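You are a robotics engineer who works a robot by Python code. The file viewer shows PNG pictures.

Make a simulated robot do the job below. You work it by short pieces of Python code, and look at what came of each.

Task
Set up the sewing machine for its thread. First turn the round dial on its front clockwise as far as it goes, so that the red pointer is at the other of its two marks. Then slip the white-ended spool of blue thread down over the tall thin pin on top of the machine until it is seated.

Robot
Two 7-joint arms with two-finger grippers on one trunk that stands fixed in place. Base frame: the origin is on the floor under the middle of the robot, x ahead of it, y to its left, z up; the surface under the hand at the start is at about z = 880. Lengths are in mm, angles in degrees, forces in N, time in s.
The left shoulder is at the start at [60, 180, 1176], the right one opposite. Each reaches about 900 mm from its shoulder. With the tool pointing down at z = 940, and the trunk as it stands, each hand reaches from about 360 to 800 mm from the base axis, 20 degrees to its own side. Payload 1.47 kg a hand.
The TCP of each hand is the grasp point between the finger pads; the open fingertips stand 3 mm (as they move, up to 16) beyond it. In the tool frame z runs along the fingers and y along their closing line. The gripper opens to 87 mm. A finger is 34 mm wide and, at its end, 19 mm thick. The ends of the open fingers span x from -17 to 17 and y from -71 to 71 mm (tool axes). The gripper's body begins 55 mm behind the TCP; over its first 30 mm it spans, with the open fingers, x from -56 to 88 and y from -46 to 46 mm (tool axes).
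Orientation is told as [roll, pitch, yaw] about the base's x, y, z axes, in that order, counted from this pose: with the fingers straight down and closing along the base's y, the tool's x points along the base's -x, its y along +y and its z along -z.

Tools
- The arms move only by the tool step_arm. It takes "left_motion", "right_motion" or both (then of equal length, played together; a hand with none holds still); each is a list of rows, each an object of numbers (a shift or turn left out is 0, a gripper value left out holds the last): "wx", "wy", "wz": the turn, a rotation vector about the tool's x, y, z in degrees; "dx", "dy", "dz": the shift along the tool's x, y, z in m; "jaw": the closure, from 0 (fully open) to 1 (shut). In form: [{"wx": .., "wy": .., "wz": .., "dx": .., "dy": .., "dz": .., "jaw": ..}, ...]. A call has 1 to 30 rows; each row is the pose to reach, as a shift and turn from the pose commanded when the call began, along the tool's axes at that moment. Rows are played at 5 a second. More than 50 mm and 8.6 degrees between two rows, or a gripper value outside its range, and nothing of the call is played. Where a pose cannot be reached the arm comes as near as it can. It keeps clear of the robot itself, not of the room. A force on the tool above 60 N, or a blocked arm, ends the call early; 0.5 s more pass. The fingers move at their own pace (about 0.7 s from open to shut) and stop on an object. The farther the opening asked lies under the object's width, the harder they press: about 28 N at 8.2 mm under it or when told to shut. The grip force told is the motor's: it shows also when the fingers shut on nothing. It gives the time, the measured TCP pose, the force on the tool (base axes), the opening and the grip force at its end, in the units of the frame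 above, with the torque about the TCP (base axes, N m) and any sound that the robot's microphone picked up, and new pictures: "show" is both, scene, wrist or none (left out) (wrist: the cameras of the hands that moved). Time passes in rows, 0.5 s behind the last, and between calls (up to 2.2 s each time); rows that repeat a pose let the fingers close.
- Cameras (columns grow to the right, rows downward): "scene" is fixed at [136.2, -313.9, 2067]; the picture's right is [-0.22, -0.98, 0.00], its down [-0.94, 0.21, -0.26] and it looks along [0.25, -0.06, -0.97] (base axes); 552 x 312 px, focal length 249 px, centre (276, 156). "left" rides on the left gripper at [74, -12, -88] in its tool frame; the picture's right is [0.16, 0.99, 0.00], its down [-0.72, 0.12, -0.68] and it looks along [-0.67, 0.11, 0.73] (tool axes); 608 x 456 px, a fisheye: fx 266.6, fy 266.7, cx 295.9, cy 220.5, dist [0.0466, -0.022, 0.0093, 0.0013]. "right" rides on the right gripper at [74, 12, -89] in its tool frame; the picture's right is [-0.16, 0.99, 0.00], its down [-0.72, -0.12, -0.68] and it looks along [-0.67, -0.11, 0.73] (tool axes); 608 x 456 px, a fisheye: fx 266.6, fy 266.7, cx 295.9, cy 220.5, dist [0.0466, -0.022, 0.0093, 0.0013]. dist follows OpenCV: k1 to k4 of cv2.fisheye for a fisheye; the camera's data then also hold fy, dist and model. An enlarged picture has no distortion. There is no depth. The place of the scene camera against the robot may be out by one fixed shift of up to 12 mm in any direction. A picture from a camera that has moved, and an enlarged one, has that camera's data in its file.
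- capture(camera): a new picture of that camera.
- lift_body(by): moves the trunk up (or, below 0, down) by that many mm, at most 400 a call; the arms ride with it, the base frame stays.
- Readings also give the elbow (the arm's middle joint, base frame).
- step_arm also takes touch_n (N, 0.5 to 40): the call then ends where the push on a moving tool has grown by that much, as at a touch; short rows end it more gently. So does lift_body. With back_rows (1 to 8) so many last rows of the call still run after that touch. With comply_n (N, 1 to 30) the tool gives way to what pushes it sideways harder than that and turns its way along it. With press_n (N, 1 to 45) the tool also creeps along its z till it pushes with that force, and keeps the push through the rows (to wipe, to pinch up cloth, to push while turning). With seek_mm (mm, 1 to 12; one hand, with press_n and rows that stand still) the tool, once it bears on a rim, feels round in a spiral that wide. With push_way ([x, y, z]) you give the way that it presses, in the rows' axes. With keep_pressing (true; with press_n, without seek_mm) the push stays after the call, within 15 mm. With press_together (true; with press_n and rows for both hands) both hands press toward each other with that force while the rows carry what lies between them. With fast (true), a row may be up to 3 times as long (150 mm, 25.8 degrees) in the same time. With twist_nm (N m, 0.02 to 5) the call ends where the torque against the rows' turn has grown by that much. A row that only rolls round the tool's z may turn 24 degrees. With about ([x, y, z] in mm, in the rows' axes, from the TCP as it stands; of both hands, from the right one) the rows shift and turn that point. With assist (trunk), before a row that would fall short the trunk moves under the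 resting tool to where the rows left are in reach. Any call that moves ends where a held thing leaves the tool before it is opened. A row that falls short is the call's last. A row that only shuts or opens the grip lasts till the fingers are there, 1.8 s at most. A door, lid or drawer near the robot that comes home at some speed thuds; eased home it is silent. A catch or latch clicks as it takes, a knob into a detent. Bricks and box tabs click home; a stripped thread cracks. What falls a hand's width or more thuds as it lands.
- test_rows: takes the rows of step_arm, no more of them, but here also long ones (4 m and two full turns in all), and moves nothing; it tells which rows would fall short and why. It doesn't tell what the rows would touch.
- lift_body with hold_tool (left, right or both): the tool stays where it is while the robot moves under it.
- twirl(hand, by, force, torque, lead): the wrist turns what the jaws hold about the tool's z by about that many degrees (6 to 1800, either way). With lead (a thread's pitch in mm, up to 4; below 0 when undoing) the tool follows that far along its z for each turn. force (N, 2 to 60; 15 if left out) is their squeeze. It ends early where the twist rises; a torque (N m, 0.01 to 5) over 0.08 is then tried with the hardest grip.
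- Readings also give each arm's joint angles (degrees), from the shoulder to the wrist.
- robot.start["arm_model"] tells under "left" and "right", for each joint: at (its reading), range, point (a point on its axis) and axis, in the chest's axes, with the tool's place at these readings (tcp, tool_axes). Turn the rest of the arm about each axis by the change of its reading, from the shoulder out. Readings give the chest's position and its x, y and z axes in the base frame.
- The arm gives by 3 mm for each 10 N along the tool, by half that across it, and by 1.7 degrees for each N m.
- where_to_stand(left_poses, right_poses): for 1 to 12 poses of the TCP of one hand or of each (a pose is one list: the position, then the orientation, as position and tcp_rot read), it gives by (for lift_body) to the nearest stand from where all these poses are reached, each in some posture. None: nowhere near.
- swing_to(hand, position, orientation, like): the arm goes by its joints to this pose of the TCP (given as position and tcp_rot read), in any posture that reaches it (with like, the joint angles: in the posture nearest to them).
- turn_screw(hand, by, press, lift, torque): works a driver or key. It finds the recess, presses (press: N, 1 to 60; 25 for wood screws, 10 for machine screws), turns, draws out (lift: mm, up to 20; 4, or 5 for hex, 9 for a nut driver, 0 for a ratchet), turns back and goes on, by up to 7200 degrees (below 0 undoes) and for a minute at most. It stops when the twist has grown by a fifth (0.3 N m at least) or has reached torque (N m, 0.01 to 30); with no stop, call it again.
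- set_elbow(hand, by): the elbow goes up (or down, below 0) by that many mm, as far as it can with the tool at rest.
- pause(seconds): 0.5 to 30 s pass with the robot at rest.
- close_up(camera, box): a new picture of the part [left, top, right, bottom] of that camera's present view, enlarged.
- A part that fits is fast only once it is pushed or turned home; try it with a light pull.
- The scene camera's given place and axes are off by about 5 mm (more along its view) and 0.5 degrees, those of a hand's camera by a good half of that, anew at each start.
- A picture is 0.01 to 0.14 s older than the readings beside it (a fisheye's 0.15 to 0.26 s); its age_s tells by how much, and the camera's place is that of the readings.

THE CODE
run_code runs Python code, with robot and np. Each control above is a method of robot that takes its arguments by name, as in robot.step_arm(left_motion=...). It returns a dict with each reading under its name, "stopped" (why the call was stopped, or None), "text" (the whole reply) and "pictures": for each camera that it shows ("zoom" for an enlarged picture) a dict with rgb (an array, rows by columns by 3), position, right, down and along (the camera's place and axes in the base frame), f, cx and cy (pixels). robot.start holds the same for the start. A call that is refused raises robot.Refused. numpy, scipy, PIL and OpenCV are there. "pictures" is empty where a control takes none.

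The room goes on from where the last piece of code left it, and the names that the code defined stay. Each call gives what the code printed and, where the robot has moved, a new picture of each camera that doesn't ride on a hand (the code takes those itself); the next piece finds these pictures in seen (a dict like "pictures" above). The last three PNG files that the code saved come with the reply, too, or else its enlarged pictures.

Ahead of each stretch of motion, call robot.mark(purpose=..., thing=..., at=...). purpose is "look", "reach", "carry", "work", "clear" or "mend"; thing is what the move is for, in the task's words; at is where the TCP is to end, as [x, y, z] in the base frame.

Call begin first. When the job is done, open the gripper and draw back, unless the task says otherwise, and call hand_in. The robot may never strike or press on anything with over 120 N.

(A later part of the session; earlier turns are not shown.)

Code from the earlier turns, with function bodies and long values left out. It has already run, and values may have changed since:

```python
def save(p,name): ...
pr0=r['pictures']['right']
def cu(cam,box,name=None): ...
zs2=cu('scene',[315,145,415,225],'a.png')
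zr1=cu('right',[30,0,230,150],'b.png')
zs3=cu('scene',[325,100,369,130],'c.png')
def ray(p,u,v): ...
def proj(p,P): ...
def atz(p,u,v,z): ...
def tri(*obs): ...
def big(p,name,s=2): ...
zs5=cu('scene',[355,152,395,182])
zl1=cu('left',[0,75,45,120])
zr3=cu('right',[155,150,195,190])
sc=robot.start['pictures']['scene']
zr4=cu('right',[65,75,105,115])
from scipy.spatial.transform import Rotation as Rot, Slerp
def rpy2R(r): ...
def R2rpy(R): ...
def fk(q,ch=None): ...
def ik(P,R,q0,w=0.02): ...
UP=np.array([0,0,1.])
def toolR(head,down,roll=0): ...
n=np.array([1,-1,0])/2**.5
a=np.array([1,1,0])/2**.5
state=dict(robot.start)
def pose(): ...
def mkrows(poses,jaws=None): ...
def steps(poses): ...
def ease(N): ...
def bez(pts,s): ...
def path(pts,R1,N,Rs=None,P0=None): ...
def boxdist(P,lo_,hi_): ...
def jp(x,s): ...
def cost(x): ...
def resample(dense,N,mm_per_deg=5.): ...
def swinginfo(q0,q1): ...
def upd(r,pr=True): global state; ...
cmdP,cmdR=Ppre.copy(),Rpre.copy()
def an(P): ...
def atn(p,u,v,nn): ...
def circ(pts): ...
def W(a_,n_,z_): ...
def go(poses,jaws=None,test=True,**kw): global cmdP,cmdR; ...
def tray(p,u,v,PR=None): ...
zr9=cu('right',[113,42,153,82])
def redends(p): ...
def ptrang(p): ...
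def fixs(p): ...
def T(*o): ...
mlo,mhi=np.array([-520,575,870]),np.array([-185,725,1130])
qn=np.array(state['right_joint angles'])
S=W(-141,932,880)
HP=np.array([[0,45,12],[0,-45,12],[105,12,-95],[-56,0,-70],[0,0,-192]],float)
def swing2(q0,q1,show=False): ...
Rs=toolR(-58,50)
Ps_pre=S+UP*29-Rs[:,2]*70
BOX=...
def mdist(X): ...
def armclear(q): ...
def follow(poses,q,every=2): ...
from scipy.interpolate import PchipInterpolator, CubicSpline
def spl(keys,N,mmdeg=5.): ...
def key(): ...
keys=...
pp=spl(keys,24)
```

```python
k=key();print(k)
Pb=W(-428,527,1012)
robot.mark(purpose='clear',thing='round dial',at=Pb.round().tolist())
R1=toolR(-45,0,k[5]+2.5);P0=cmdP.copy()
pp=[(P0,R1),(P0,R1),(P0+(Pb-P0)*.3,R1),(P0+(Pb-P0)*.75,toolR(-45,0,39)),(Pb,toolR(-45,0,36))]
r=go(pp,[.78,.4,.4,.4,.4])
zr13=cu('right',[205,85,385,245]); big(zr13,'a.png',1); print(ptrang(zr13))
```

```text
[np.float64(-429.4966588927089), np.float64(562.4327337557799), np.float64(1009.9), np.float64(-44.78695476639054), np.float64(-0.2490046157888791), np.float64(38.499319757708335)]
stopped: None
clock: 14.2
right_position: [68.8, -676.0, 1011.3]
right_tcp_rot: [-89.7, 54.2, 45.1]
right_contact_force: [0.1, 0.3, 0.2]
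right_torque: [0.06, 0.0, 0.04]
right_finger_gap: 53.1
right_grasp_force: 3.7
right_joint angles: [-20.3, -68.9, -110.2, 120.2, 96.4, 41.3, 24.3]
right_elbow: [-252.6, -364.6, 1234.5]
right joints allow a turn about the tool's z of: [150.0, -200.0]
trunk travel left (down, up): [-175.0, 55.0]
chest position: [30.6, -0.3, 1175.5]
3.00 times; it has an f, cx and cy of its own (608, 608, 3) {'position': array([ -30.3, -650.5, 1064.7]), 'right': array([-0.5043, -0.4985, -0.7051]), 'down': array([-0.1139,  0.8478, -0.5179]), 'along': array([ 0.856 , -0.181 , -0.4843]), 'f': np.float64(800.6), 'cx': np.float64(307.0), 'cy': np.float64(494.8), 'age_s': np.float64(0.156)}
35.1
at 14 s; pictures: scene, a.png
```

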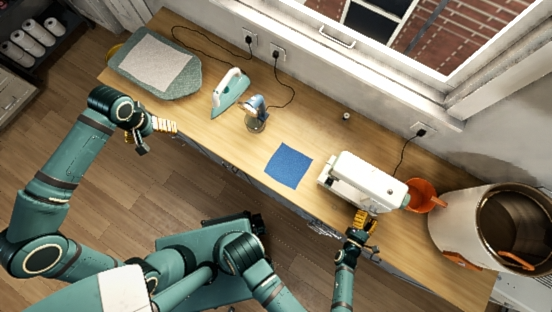

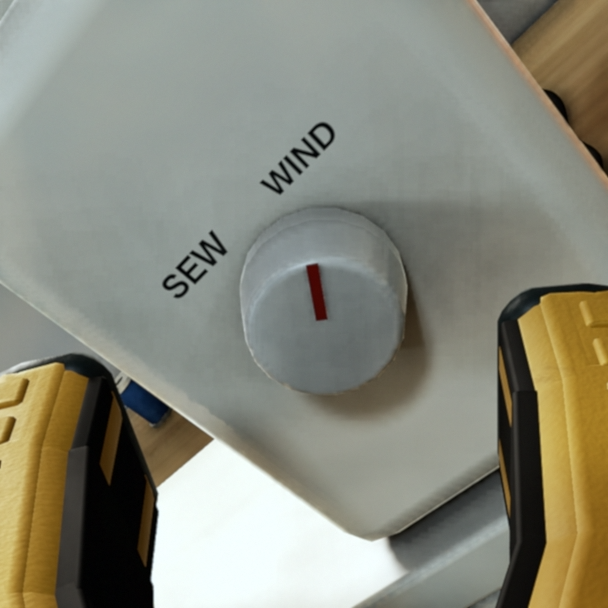

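```python
Rs=toolR(-62,50); Ps_pre=S+UP*29-Rs[:,2]*65+UP*5
keys=[key(),[-400,502,1070,-42,8,28],[-280,540,1192,-38,25,10],[-155,655,1205,-42,42,0],[-105,790,1112,-54,50,0],[*an(Ps_pre),-62,50,0]]
pp=spl(keys,21);pp.append(pp[-1]);print(steps(pp));follow(pp,np.array(state['right_joint angles']),3)
robot.mark(purpose='reach',thing='spool of blue thread',at=(S+UP*29).round().tolist())
r=go(pp,.4)
q=np.array(state['right_joint angles']);print(an(pose()[0]),an(state['right_elbow']),armclear(q))
pr3=robot.capture(camera='right')['pictures']['right']; big(pr3,'a.png',2)
u,v=proj(pr3,S+UP*25); zr14=cu('right',[int(u-50),int(v-50),int(u+50),int(v+50)]); big(zr14,'b.png',2)
```

```text
(np.float64(43.792322973911986), np.float64(6.397562863400655))
0 [-425.  522. 1020.] [ -19.  -67. -110.  122.   96.   41.   24.] 0.0 el [-431.   77. 1247.] hand [ 28.  27. 133. 111. 232.] arm 116.0
3 [-379.  504. 1101.] [ -5. -48. -97. 134. 102.  34.  24.] 0.0 el [-375.   77. 1378.] hand [ 47.  68. 175. 139. 250.] arm 135.0
6 [-295.  533. 1187.] [ 14. -36. -62. 140. 111.  20.  26.] 0.0 el [-289.   92. 1469.] hand [ 69.  83. 217. 155. 274.] arm 161.0
9 [-194.  605. 1203.] [ 34. -18. -24. 135. 135.   7.  21.] 0.1 el [-203.  182. 1522.] hand [ 65.  81. 211. 108. 238.] arm 131.0
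12 [-127.  710. 1183.] [ 53.   1.  10. 116. 112. -12.  58.] 0.2 el [-171.  298. 1507.] hand [ 54. 122. 204.  95. 206.] arm 128.0
15 [-105.  805. 1097.] [ 46.  22.   7.  98. 101. -22.  76.] 0.0 el [-157.  415. 1437.] hand [117. 169. 182. 106. 159.] arm 117.0
18 [-119.  877.  994.] [ 46.  42.   4.  79.  98. -22.  82.] 0.0 el [-141.  491. 1342.] hand [156. 205. 205. 120. 125.] arm 112.0
21 [-129.  892.  964.] [ 48.  47.   4.  73.  98. -22.  81.] 0.0 el [-140.  505. 1311.] hand [162. 209. 217. 121. 128.] arm 96.0
stopped: None
clock: 19.5
right_position: [538.1, -722.1, 961.7]
right_tcp_rot: [0.5, 39.8, 118.0]
right_contact_force: [0.7, 0.2, -0.3]
right_torque: [-0.02, 0.03, 0.01]
right_finger_gap: 53.1
right_grasp_force: 4.0
right_joint angles: [65.1, 52.0, 35.5, 72.6, 79.4, -37.7, 80.1]
right_elbow: [208.9, -503.6, 1271.0]
right joints allow a turn about the tool's z of: [140.0, -250.0]
trunk travel left (down, up): [-175.0, 55.0]
chest position: [29.3, 0.0, 1176.3]
[-130.1  891.1  961.7] [-208.4  503.8 1271. ] 69.0
5.50 times; it has an f, cx and cy of its own (608, 608, 3) {'position': array([ 529.1, -727.8, 1077.5]), 'right': array([-0.9312, -0.3522, -0.0943]), 'down': array([-0.3584,  0.9317,  0.0583]), 'along': array([ 0.0673,  0.0881, -0.9939]), 'f': np.float64(1467.0), 'cx': np.float64(315.5), 'cy': np.float64(754.2), 'age_s': np.float64(0.166)}
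at 19 s; pictures: scene, a.png, b.png
```

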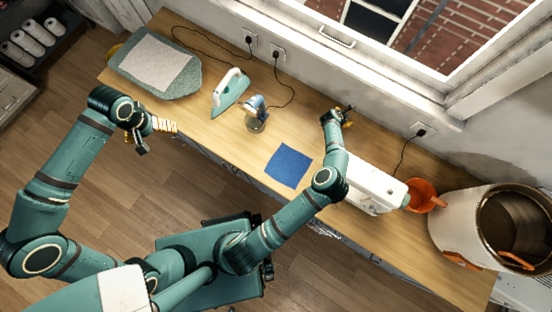

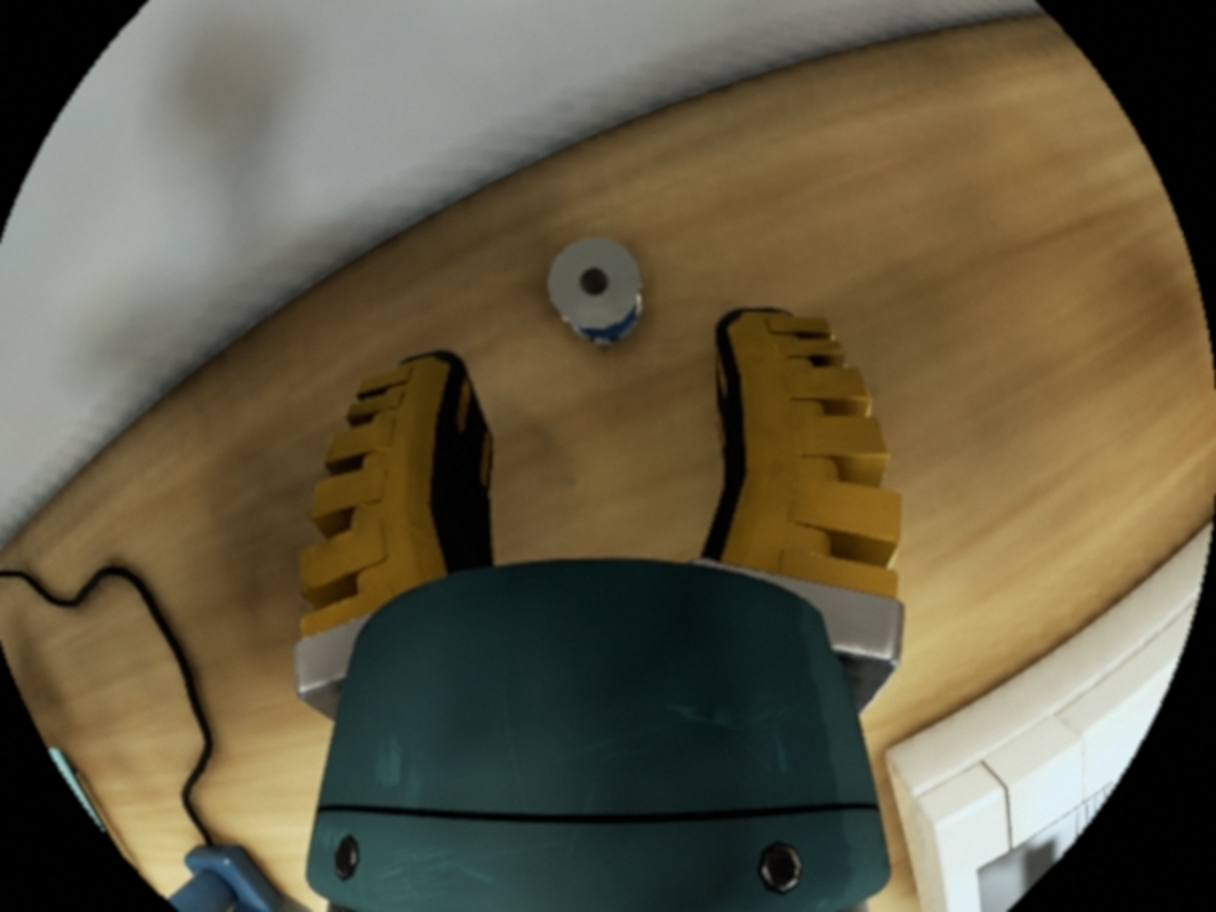

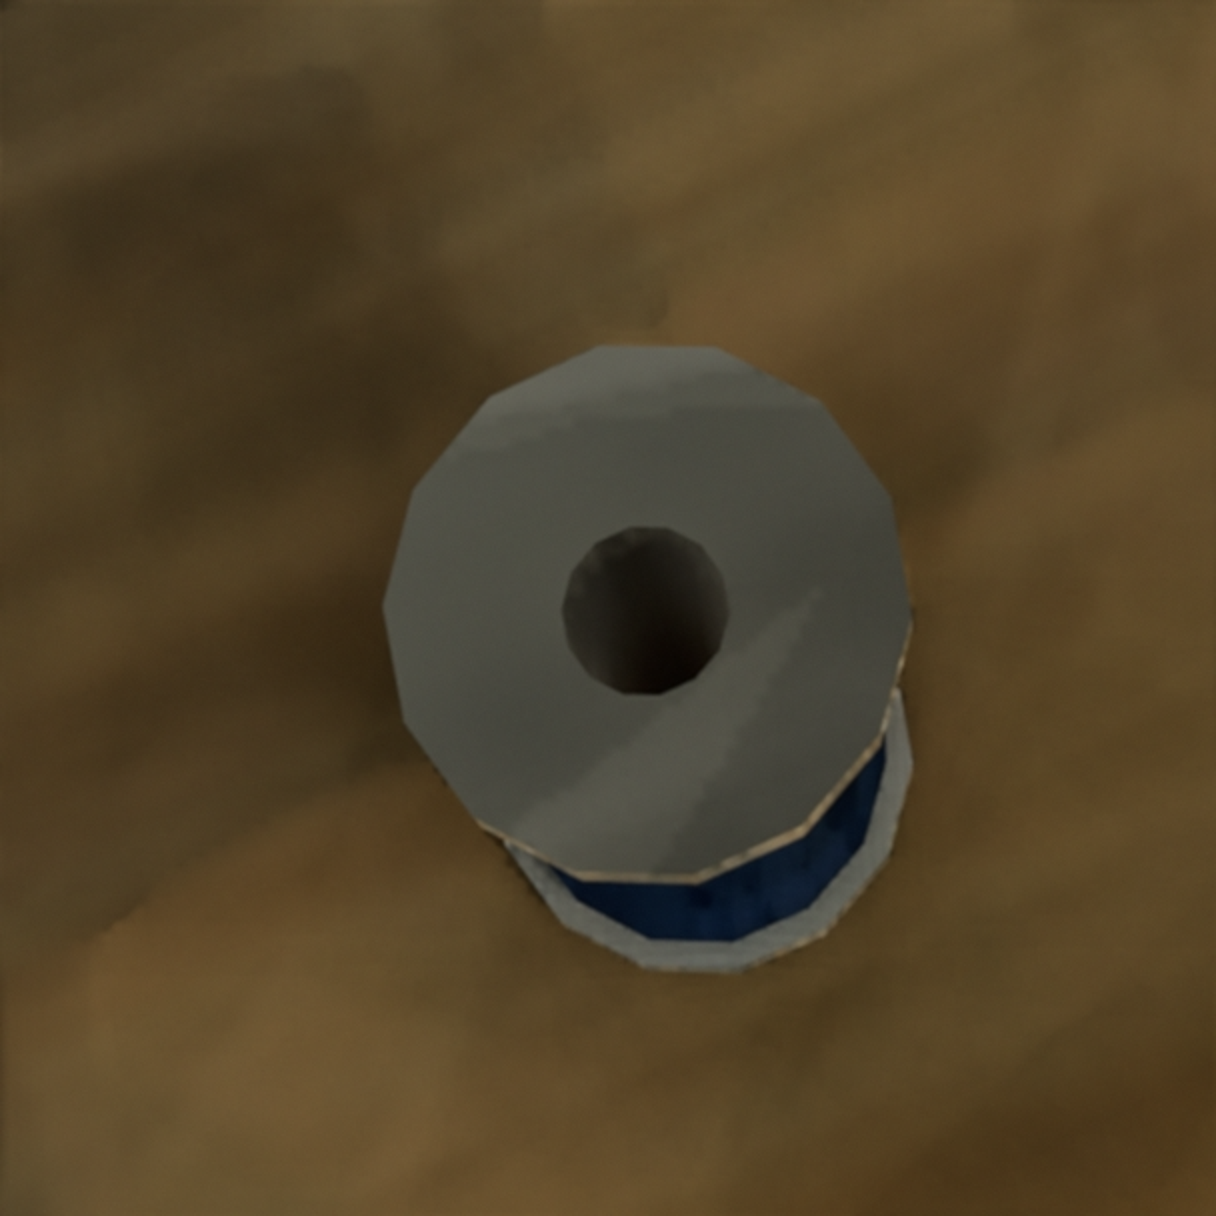

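```python
print(T((zr14,646/2,611/2),(zr9,321,214)),T((zr14,646/2,611/2),(zr3,308.5,346)),T((zr14,646/2,611/2),(zl1,127,516.5)),T((zr14,646/2,611/2),(fixs(zs3),273,160)))
top=[(600,346),(716,346),(820,401),(890,497),(909,612),(881,727),(801,823),(694,874),(579,873),(475,819),(404,722),(384,608),(412,492),(489,397)]
hole=[(562,610),(729,612),(628,527),(668,527),(662,695),(625,694)]
bot=[(913,764),(891,854),(826,929),(739,969),(644,967),(562,925),(505,849)]
thr=[(865,843),(809,907),(733,941),(652,939),(581,903)]
for z in (916,918,920,922,924):
    print(z,circ(np.array([an(atz(zr14,u/2,v/2,z))[:2] for u,v in top])),circ(np.array([an(atz(zr14,u/2,v/2,z))[:2] for u,v in hole]))[1])
for z in (877,880,883,886):
    print(z,circ(np.array([an(atz(zr14,u/2,v/2,z))[:2] for u,v in bot])),circ(np.array([an(atz(zr14,u/2,v/2,z))[:2] for u,v in thr])))
print('wall',[an(atz(pr3,u/2,v/2,880)) for u,v in ((300,295),(600,135),(900,38))])
print('base corner',an(atz(pr3,886/2,752/2,880)),T((pr3,886/2,752/2),(zl1,137,277)))
for head in (-62,-70,-78):
    for j3 in (35,20,5,-10):
        q1,e=ik(S+UP*29,toolR(head,50),np.array([48+j3*.5,58,j3,55,100,-30,80.]),0.02); print(head,q1.round(),round(e,1),an(fk(q1)[2][3]),armclear(q1))
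zs10=cu('scene',[295,95,395,215]); big(zs10,'a.png',2)
```

```text
(array([-145.2,  931.8,  915.7]), [2.0, 2.0]) (array([-142. ,  929.4,  921.4]), [1.4, 1.4]) (array([-145.1,  928.1,  920.1]), [2.2, 2.2]) (array([-140.9,  926.7,  931.4]), [2.3, 2.3])
916 (array([-143.42,  930.67]), np.float64(14.43), np.float64(0.05)) 4.59
918 (array([-143.37,  930.13]), np.float64(14.25), np.float64(0.07)) 4.51
920 (array([-143.34,  929.62]), np.float64(14.07), np.float64(0.05)) 4.48
922 (array([-143.29,  929.1 ]), np.float64(13.88), np.float64(0.06)) 4.43
924 (array([-143.29,  928.57]), np.float64(13.71), np.float64(0.05)) 4.37
877 (array([-143.44,  930.25]), np.float64(14.45), np.float64(0.04)) (array([-143.59,  930.45]), np.float64(12.73), np.float64(0.02))
880 (array([-143.42,  929.67]), np.float64(14.31), np.float64(0.05)) (array([-143.53,  929.7 ]), np.float64(12.46), np.float64(0.01))
883 (array([-143.34,  928.99]), np.float64(14.02), np.float64(0.05)) (array([-143.49,  929.25]), np.float64(12.4), np.float64(0.01))
886 (array([-143.33,  928.42]), np.float64(13.85), np.float64(0.05)) (array([-143.44,  928.53]), np.float64(12.1), np.float64(0.02))
wall [array([-27.9, 996.1, 880. ]), array([-171.7,  995.6,  880. ]), array([-323. ,  996.1,  880. ])]
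base corner [-183.1  702.6  880. ] (array([-183.8,  703.6,  881.9]), [1.2, 1.2])
-62 [ 59.  62.  27.  55.  89. -32.  70.] 0.0 [-174.6  522.8 1213.8] 46.0
-62 [ 56.  60.  19.  55.  96. -28.  69.] 0.0 [-160.6  524.9 1223.1] 57.0
-62 [ 53.  60.  11.  55. 103. -25.  68.] 0.0 [-147.3  526.6 1229.8] 65.0
-62 [ 50.  59.   5.  55. 109. -22.  66.] 0.0 [-135.8  527.7 1234.1] 72.0
-70 [ 57.  63.  26.  53.  89. -37.  77.] 0.0 [-159.7  526.7 1209.1] 59.0
-70 [ 53.  62.  17.  53.  96. -33.  77.] 0.0 [-145.8  528.4 1218. ] 71.0
-70 [ 50.  61.   9.  53. 103. -30.  76.] 0.0 [-132.1  529.7 1224.4] 80.0
-70 [ 47.  61.   2.  53. 110. -27.  74.] 0.0 [-119.7  530.6 1228.5] 89.0
-78 [ 54.  65.  25.  49.  90. -43.  82.] 0.0 [-144.   530.4 1200.1] 71.0
-78 [ 51.  64.  16.  49.  98. -40.  82.] 0.0 [-131.3  531.6 1208.1] 83.0
-78 [ 48.  63.   8.  49. 105. -36.  81.] 0.0 [-118.6  532.5 1213.9] 93.0
-78 [ 45.  63.   1.  49. 112. -34.  79.] 0.0 [-106.5  533.  1217.8] 101.0
2.60 times; it has an f, cx and cy of its own (312, 552, 3) {'position': array([ 136.2, -313.9, 2067. ]), 'right': array([-0.2162, -0.9764,  0.    ]), 'down': array([-0.9439,  0.209 , -0.2557]), 'along': array([ 0.2496, -0.0553, -0.9668]), 'f': np.float64(646.8), 'cx': np.float64(96.6), 'cy': np.float64(158.6), 'age_s': np.float64(0.046)}
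at 19 s; pictures: a.png
```

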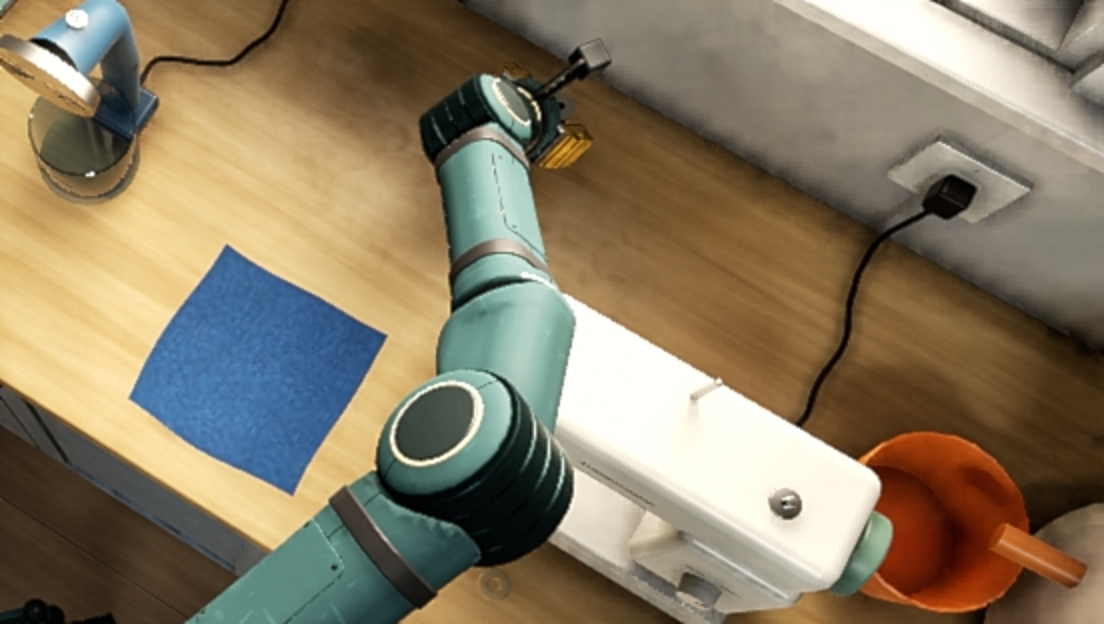

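```python
S=W(-143.3,929.4,880)
r=upd(robot.set_elbow(hand='right',by=45))
q=np.array(state['right_joint angles']);print(an(pose()[0]),an(state['right_elbow']),armclear(q))
Rg=toolR(-75,50);hg=np.array([np.cos(np.radians(-75)),np.sin(np.radians(-75)),0])
Pg=S+UP*29-hg*4
pp=path([Pg-Rg[:,2]*30,Pg],Rg,7);follow(pp,q,1)
u,v=proj(pr3,S+UP*25); zr15=cu('right',[int(u-50),int(v-50),int(u+50),int(v+50)]); big(zr15,'b.png',1)
```

```text
stopped: None
clock: 21.1
right_position: [539.2, -723.3, 962.2]
right_tcp_rot: [0.5, 40.0, 118.1]
right_contact_force: [0.0, -1.2, 0.7]
right_torque: [0.0, 0.01, 0.0]
right_finger_gap: 53.1
right_grasp_force: 3.8
right_joint angles: [46.0, 47.1, 0.8, 72.5, 101.1, -21.1, 79.6]
right_elbow: [260.4, -450.1, 1313.3]
trunk travel left (down, up): [-175.0, 55.0]
chest position: [30.6, 0.3, 1175.8]
[-130.2  892.7  962.2] [-134.1  502.4 1313.3] 98.0
0 [-129.  894.  960.] [ 46.  47.   0.  72. 101. -21.  81.] 0.0 el [-132.  508. 1309.] hand [163. 210. 219. 122. 129.] arm 98.0
1 [-130.  898.  952.] [ 46.  49.   0.  70. 101. -22.  81.] 0.0 el [-129.  512. 1299.] hand [166. 214. 222. 124. 130.] arm 99.0
2 [-132.  905.  940.] [ 46.  52.   0.  67. 103. -24.  82.] 0.0 el [-125.  518. 1283.] hand [171. 221. 228. 129. 133.] arm 99.0
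3 [-135.  913.  928.] [ 46.  55.   1.  62. 104. -27.  82.] 0.0 el [-122.  523. 1264.] hand [176. 229. 232. 135. 139.] arm 97.0
4 [-138.  920.  918.] [ 46.  58.   2.  58. 106. -29.  81.] 0.0 el [-118.  528. 1247.] hand [181. 235. 237. 142. 145.] arm 96.0
5 [-140.  924.  912.] [ 46.  60.   2.  55. 107. -31.  81.] 0.0 el [-117.  530. 1235.] hand [184. 239. 241. 147. 150.] arm 95.0
6 [-141.  926.  909.] [ 46.  61.   2.  53. 108. -31.  80.] 0.0 el [-116.  531. 1230.] hand [185. 241. 241. 149. 151.] arm 95.0
5.52 times; it has an f, cx and cy of its own (608, 608, 3) {'position': array([ 528.3, -727.9, 1076.6]), 'right': array([-0.9297, -0.3555, -0.0961]), 'down': array([-0.3616,  0.9307,  0.0549]), 'along': array([ 0.0698,  0.0858, -0.9939]), 'f': np.float64(1472.0), 'cx': np.float64(284.9), 'cy': np.float64(743.7), 'age_s': np.float64(0.176)}
at 21 s; pictures: scene, b.png
```

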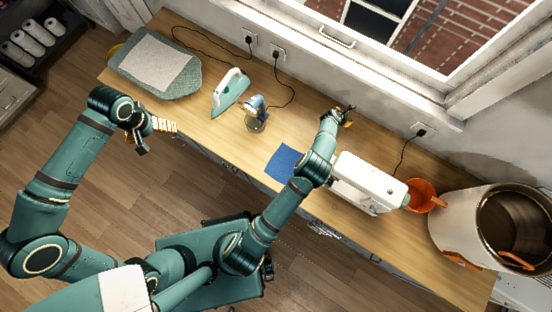

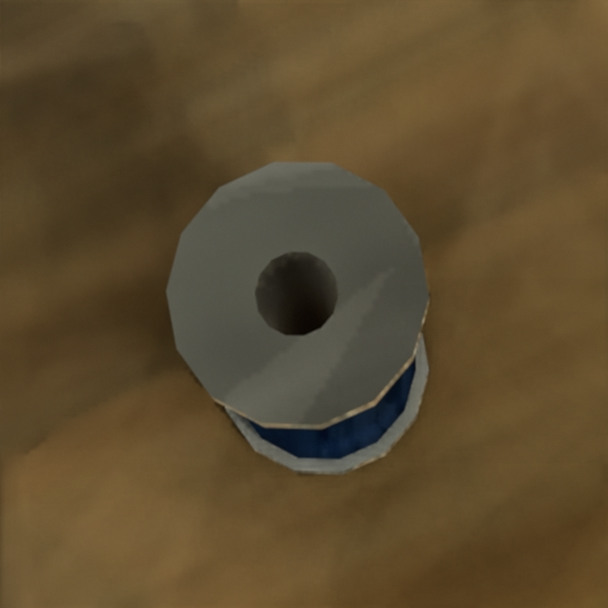

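```python
S2=atz(zr15,296.5,293.5,921);print(an(S2))
S=(S+np.r_[S2[:2],880])/2
Pg=S+UP*30-hg*4
pp=path([Pg-Rg[:,2]*30,Pg],Rg,7)
robot.mark(purpose='reach',thing='spool of blue thread',at=Pg.round().tolist())
r=go(pp,[.4,.4,.42,.45,.47,.5,.5])
q=np.array(state['right_joint angles']);print(an(Pg),an(pose()[0]),an(state['right_elbow']),armclear(q))
pr4=robot.capture(camera='right')['pictures']['right']; big(pr4,'a.png',2)
BX=[232,135,362,265]
zr16=cu('right',BX); big(zr16,'b.png',2); PR16=pose()
```

```text
[-144.2  929.   921. ]
stopped: None
clock: 22.7
right_position: [553.5, -756.4, 908.0]
right_tcp_rot: [0.1, 40.1, 105.0]
right_contact_force: [0.7, 0.8, -1.0]
right_torque: [-0.03, 0.0, 0.0]
right_finger_gap: 44.8
right_grasp_force: 4.2
right_joint angles: [46.7, 60.8, 2.5, 52.9, 107.8, -31.3, 80.0]
right_elbow: [292.7, -459.4, 1227.0]
right joints allow a turn about the tool's z of: [120.0, -250.0]
trunk travel left (down, up): [-175.0, 55.0]
chest position: [30.7, 0.4, 1175.8]
[-141.8  925.8  910. ] [-143.5  926.2  908. ] [-117.9  531.8 1227. ] 92.0
4.46 times; it has an f, cx and cy of its own (608, 608, 3) {'position': array([ 540. , -760.1, 1023.3]), 'right': array([-0.9853, -0.1388, -0.1001]), 'down': array([-0.1448,  0.9879,  0.0554]), 'along': array([ 0.0912,  0.0691, -0.9934]), 'f': np.float64(1187.8), 'cx': np.float64(298.3), 'cy': np.float64(402.1), 'age_s': np.float64(0.172)}
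at 23 s; pictures: scene, a.png, b.png
```

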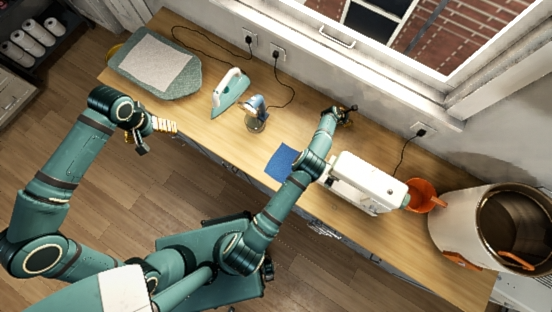

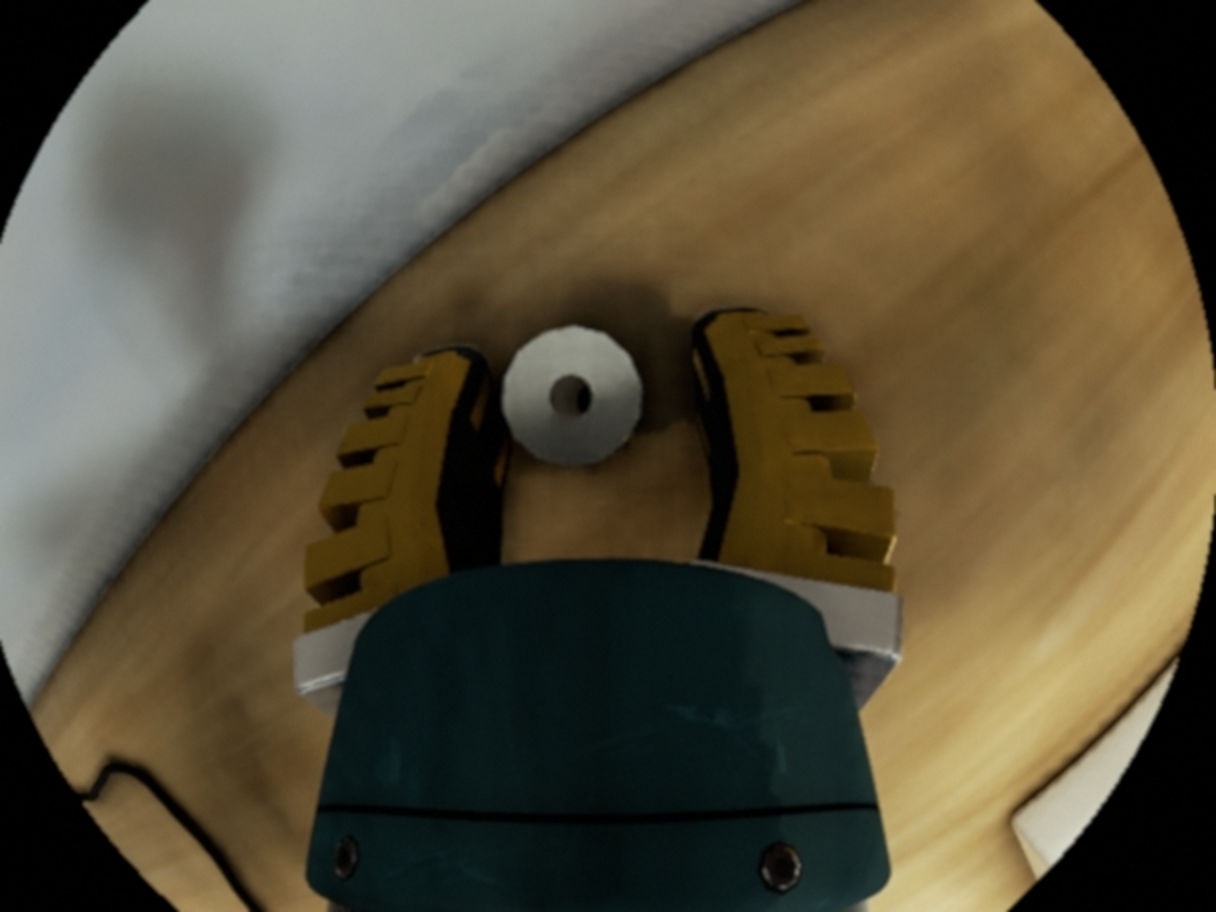

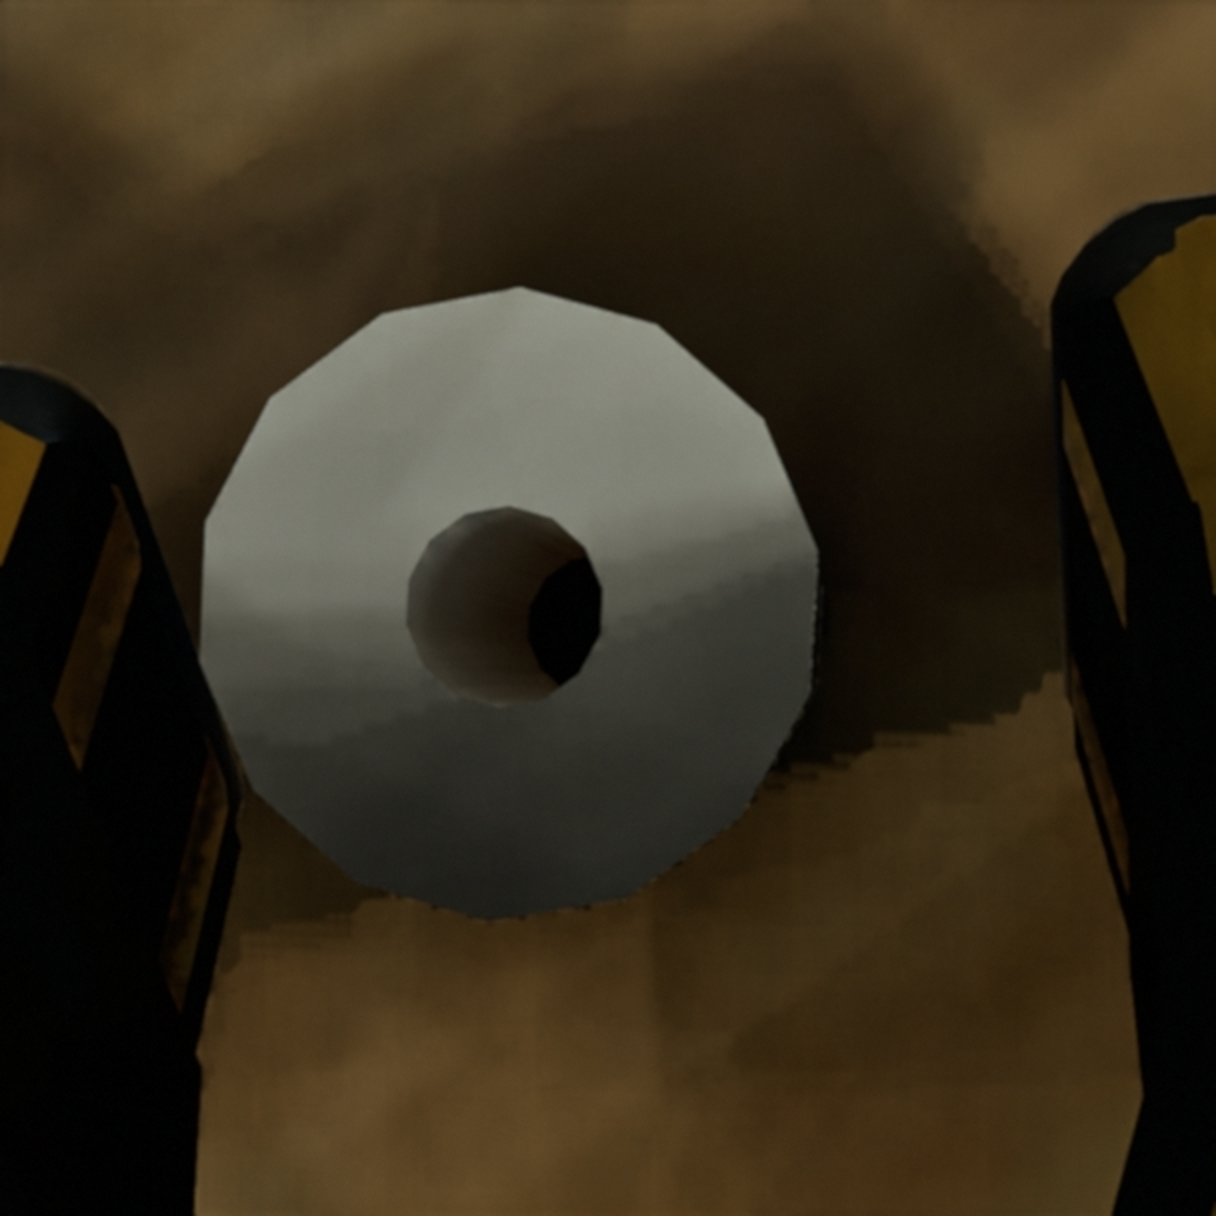

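```python
top16=[(521,287),(658,324),(764,418),(818,553),(807,697),(740,823),(623,899),(484,916),(352,877),(251,787),(201,660),(205,523),(269,399),(383,314)]
for z in (919,921,923):
    c=circ(np.array([an(atz(zr16,u/2,v/2,z))[:2] for u,v in top16])); print(z,c,PR16[1].T@(W(*c[0],z)-PR16[0]))
c=circ(np.array([an(atz(zr16,u/2,v/2,921))[:2] for u,v in top16])); t_=PR16[1].T@(W(*c[0],921)-PR16[0])
dy=float(np.clip(t_[1]-0.5,-2.5,2.5));print(dy)
Pg2=cmdP+Rg[:,1]*dy
r=go([(Pg2,Rg),(Pg2,Rg)],[.6,1.0])
print(an(pose()[0]))
zr17=cu('right',BX); big(zr17,'b.png',2); PR17=pose()
```

```text
919 (array([-145.74,  930.41]), np.float64(13.97), np.float64(0.07)) [10.71572238 -0.11188846 -5.3572898 ]
921 (array([-145.93,  930.18]), np.float64(13.67), np.float64(0.08)) [11.92427566  0.17044315 -6.95375084]
923 (array([-146.13,  929.97]), np.float64(13.42), np.float64(0.08)) [13.14990237  0.45140992 -8.53583707]
-0.3295568520994173
stopped: None
clock: 23.9
right_position: [553.8, -756.5, 909.1]
right_tcp_rot: [0.1, 40.1, 105.0]
right_contact_force: [-0.6, -0.2, 2.9]
right_torque: [-0.06, 0.0, -0.02]
right_finger_gap: 23.8
right_grasp_force: 30.2
right_joint angles: [46.6, 60.9, 2.6, 52.6, 107.9, -31.5, 79.7]
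right_elbow: [292.7, -459.4, 1227.0]
right joints allow a turn about the tool's z of: [120.0, -250.0]
trunk travel left (down, up): [-175.0, 55.0]
chest position: [30.5, 0.6, 1175.8]
[-143.3  926.5  909.1]
4.46 times; it has an f, cx and cy of its own (608, 608, 3) {'position': array([ 542.2, -759. , 1024.1]), 'right': array([-0.9853, -0.1389, -0.0998]), 'down': array([-0.145 ,  0.9879,  0.0563]), 'along': array([ 0.0908,  0.0699, -0.9934]), 'f': np.float64(1187.8), 'cx': np.float64(298.3), 'cy': np.float64(402.1), 'age_s': np.float64(0.172)}
at 24 s; pictures: scene, b.png
```

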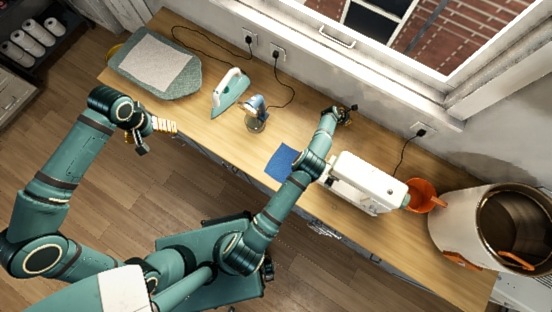

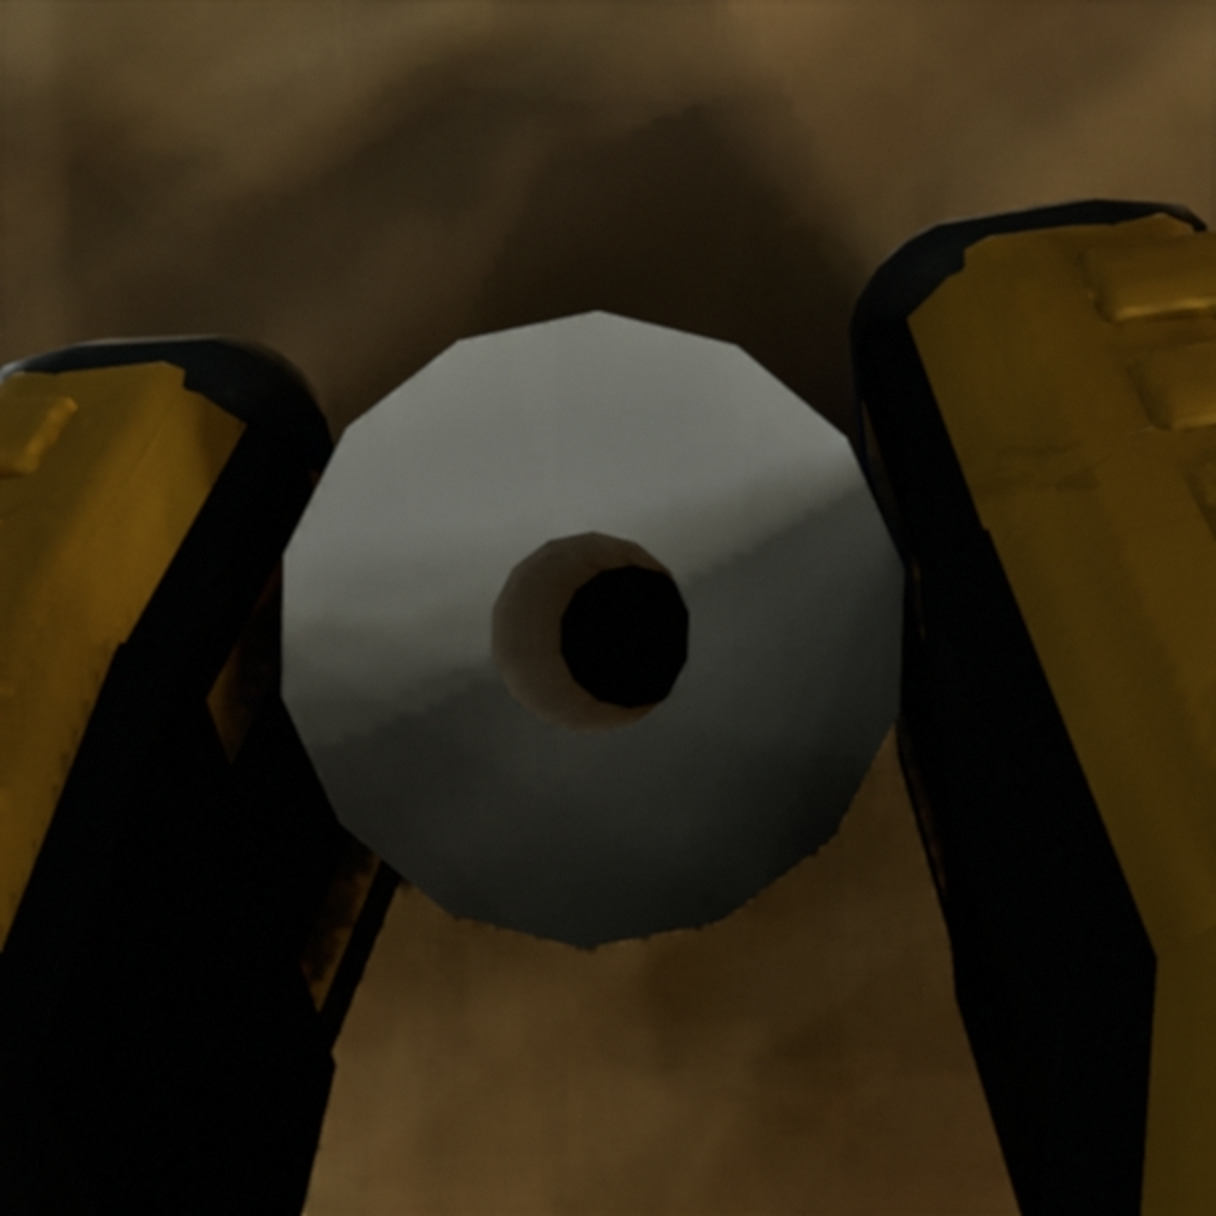

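```python
PIN=W(-328.5,667,1176)
hp=np.array([np.cos(np.radians(-100)),np.sin(np.radians(-100)),0]);Rp=toolR(-100,50)
P1=PIN-hp*38+UP*50
k=key()
keys=[k,[k[0]+2,k[1]-6,945,-75,50,0],[-135,860,1070,-78,50,0],[-175,760,1205,-87,50,0],[-240,685,1232,-95,50,0],[*an(P1),-100,50,0]]
pp=spl(keys,17);pp.append(pp[-1]);print(steps(pp));follow(pp,np.array(state['right_joint angles']),2)
robot.mark(purpose='carry',thing='spool of blue thread',at=(PIN-UP*20).round().tolist())
r=go(pp,1.0)
q=np.array(state['right_joint angles']);print(an(P1),an(pose()[0]),an(state['right_elbow']),armclear(q))
pr5=robot.capture(camera='right')['pictures']['right']; big(pr5,'a.png',2)
zr18=cu('right',BX); big(zr18,'b.png',2); PR18=pose()
u,v=proj(pr5,PIN); zr19=cu('right',[int(u-45),int(v-40),int(u+45),int(v+50)]); big(zr19,'c.png',2)
```

```text
(np.float64(36.50764853457203), np.float64(2.8050571132742803))
0 [-141.  925.  918.] [ 46.  59.   2.  55. 108. -32.  80.] 0.0 el [-117.  529. 1238.] hand [184. 240. 241. 148. 152.] arm 97.0
2 [-138.  912.  970.] [ 45.  51.   2.  62. 108. -33.  81.] 0.0 el [-122.  517. 1288.] hand [173. 231. 231. 149. 161.] arm 115.0
4 [-136.  880. 1036.] [ 43.  40.   2.  74. 108. -35.  84.] 0.0 el [-127.  488. 1352.] hand [166. 221. 204. 135. 156.] arm 146.0
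6 [-137.  843. 1099.] [ 41.  30.   2.  83. 109. -39.  86.] 0.0 el [-135.  450. 1406.] hand [130. 196. 195. 130. 177.] arm 139.0
8 [-151.  805. 1159.] [ 41.  21.   3.  89. 112. -44.  84.] 0.0 el [-146.  408. 1447.] hand [ 91. 163. 209. 114. 213.] arm 135.0
10 [-177.  757. 1207.] [ 41.  11.   3.  96. 115. -47.  84.] 0.0 el [-157.  359. 1481.] hand [ 78. 128. 228. 122. 246.] arm 148.0
12 [-220.  704. 1229.] [ 43.   3.   1. 103. 117. -48.  85.] 0.0 el [-168.  310. 1503.] hand [ 79. 103. 211. 124. 256.] arm 160.0
14 [-273.  660. 1230.] [ 47.  -3.  -2. 108. 117. -45.  85.] 0.0 el [-175.  276. 1514.] hand [ 57.  88. 195. 119. 250.] arm 146.0
16 [-297.  645. 1226.] [ 48.  -4.  -4. 110. 117. -43.  85.] 0.0 el [-176.  268. 1516.] hand [ 63.  61. 189. 115. 245.] arm 134.0
17 [-297.  645. 1226.] [ 48.  -4.  -4. 110. 117. -43.  85.] 0.0 el [-176.  268. 1516.] hand [ 63.  61. 189. 115. 245.] arm 134.0
stopped: None
clock: 27.7
right_position: [245.7, -666.9, 1224.7]
right_tcp_rot: [0.1, 40.1, 80.1]
right_contact_force: [0.2, 0.4, -0.8]
right_torque: [0.02, -0.01, -0.02]
right_finger_gap: 23.8
right_grasp_force: 30.0
right_joint angles: [45.5, -4.1, -7.1, 110.1, 116.4, -43.4, 85.4]
right_elbow: [64.6, -313.7, 1515.3]
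right joints allow a turn about the tool's z of: [80.0, -250.0]
trunk travel left (down, up): [-175.0, 55.0]
chest position: [30.7, 0.4, 1176.3]
[-297.4  645.2 1226. ] [-297.8  645.3 1224.7] [-176.1  267.5 1515.3] 132.0
4.46 times; it has an f, cx and cy of its own (608, 608, 3) {'position': array([ 233.8, -664.5, 1340.3]), 'right': array([-0.9521,  0.2889, -0.1005]), 'down': array([0.285 , 0.9572, 0.0517]), 'along': array([ 0.1111,  0.0206, -0.9936]), 'f': np.float64(1187.8), 'cx': np.float64(298.3), 'cy': np.float64(402.1), 'age_s': np.float64(0.171)}
6.26 times; it has an f, cx and cy of its own (608, 608, 3) {'position': array([ 233.8, -664.5, 1340.3]), 'right': array([-0.9521,  0.2889, -0.1005]), 'down': array([0.285 , 0.9572, 0.0517]), 'along': array([ 0.1111,  0.0206, -0.9936]), 'f': np.float64(1667.7), 'cx': np.float64(309.6), 'cy': np.float64(748.5), 'age_s': np.float64(0.171)}
at 28 s; pictures: scene, a.png, b.png, c.png
```

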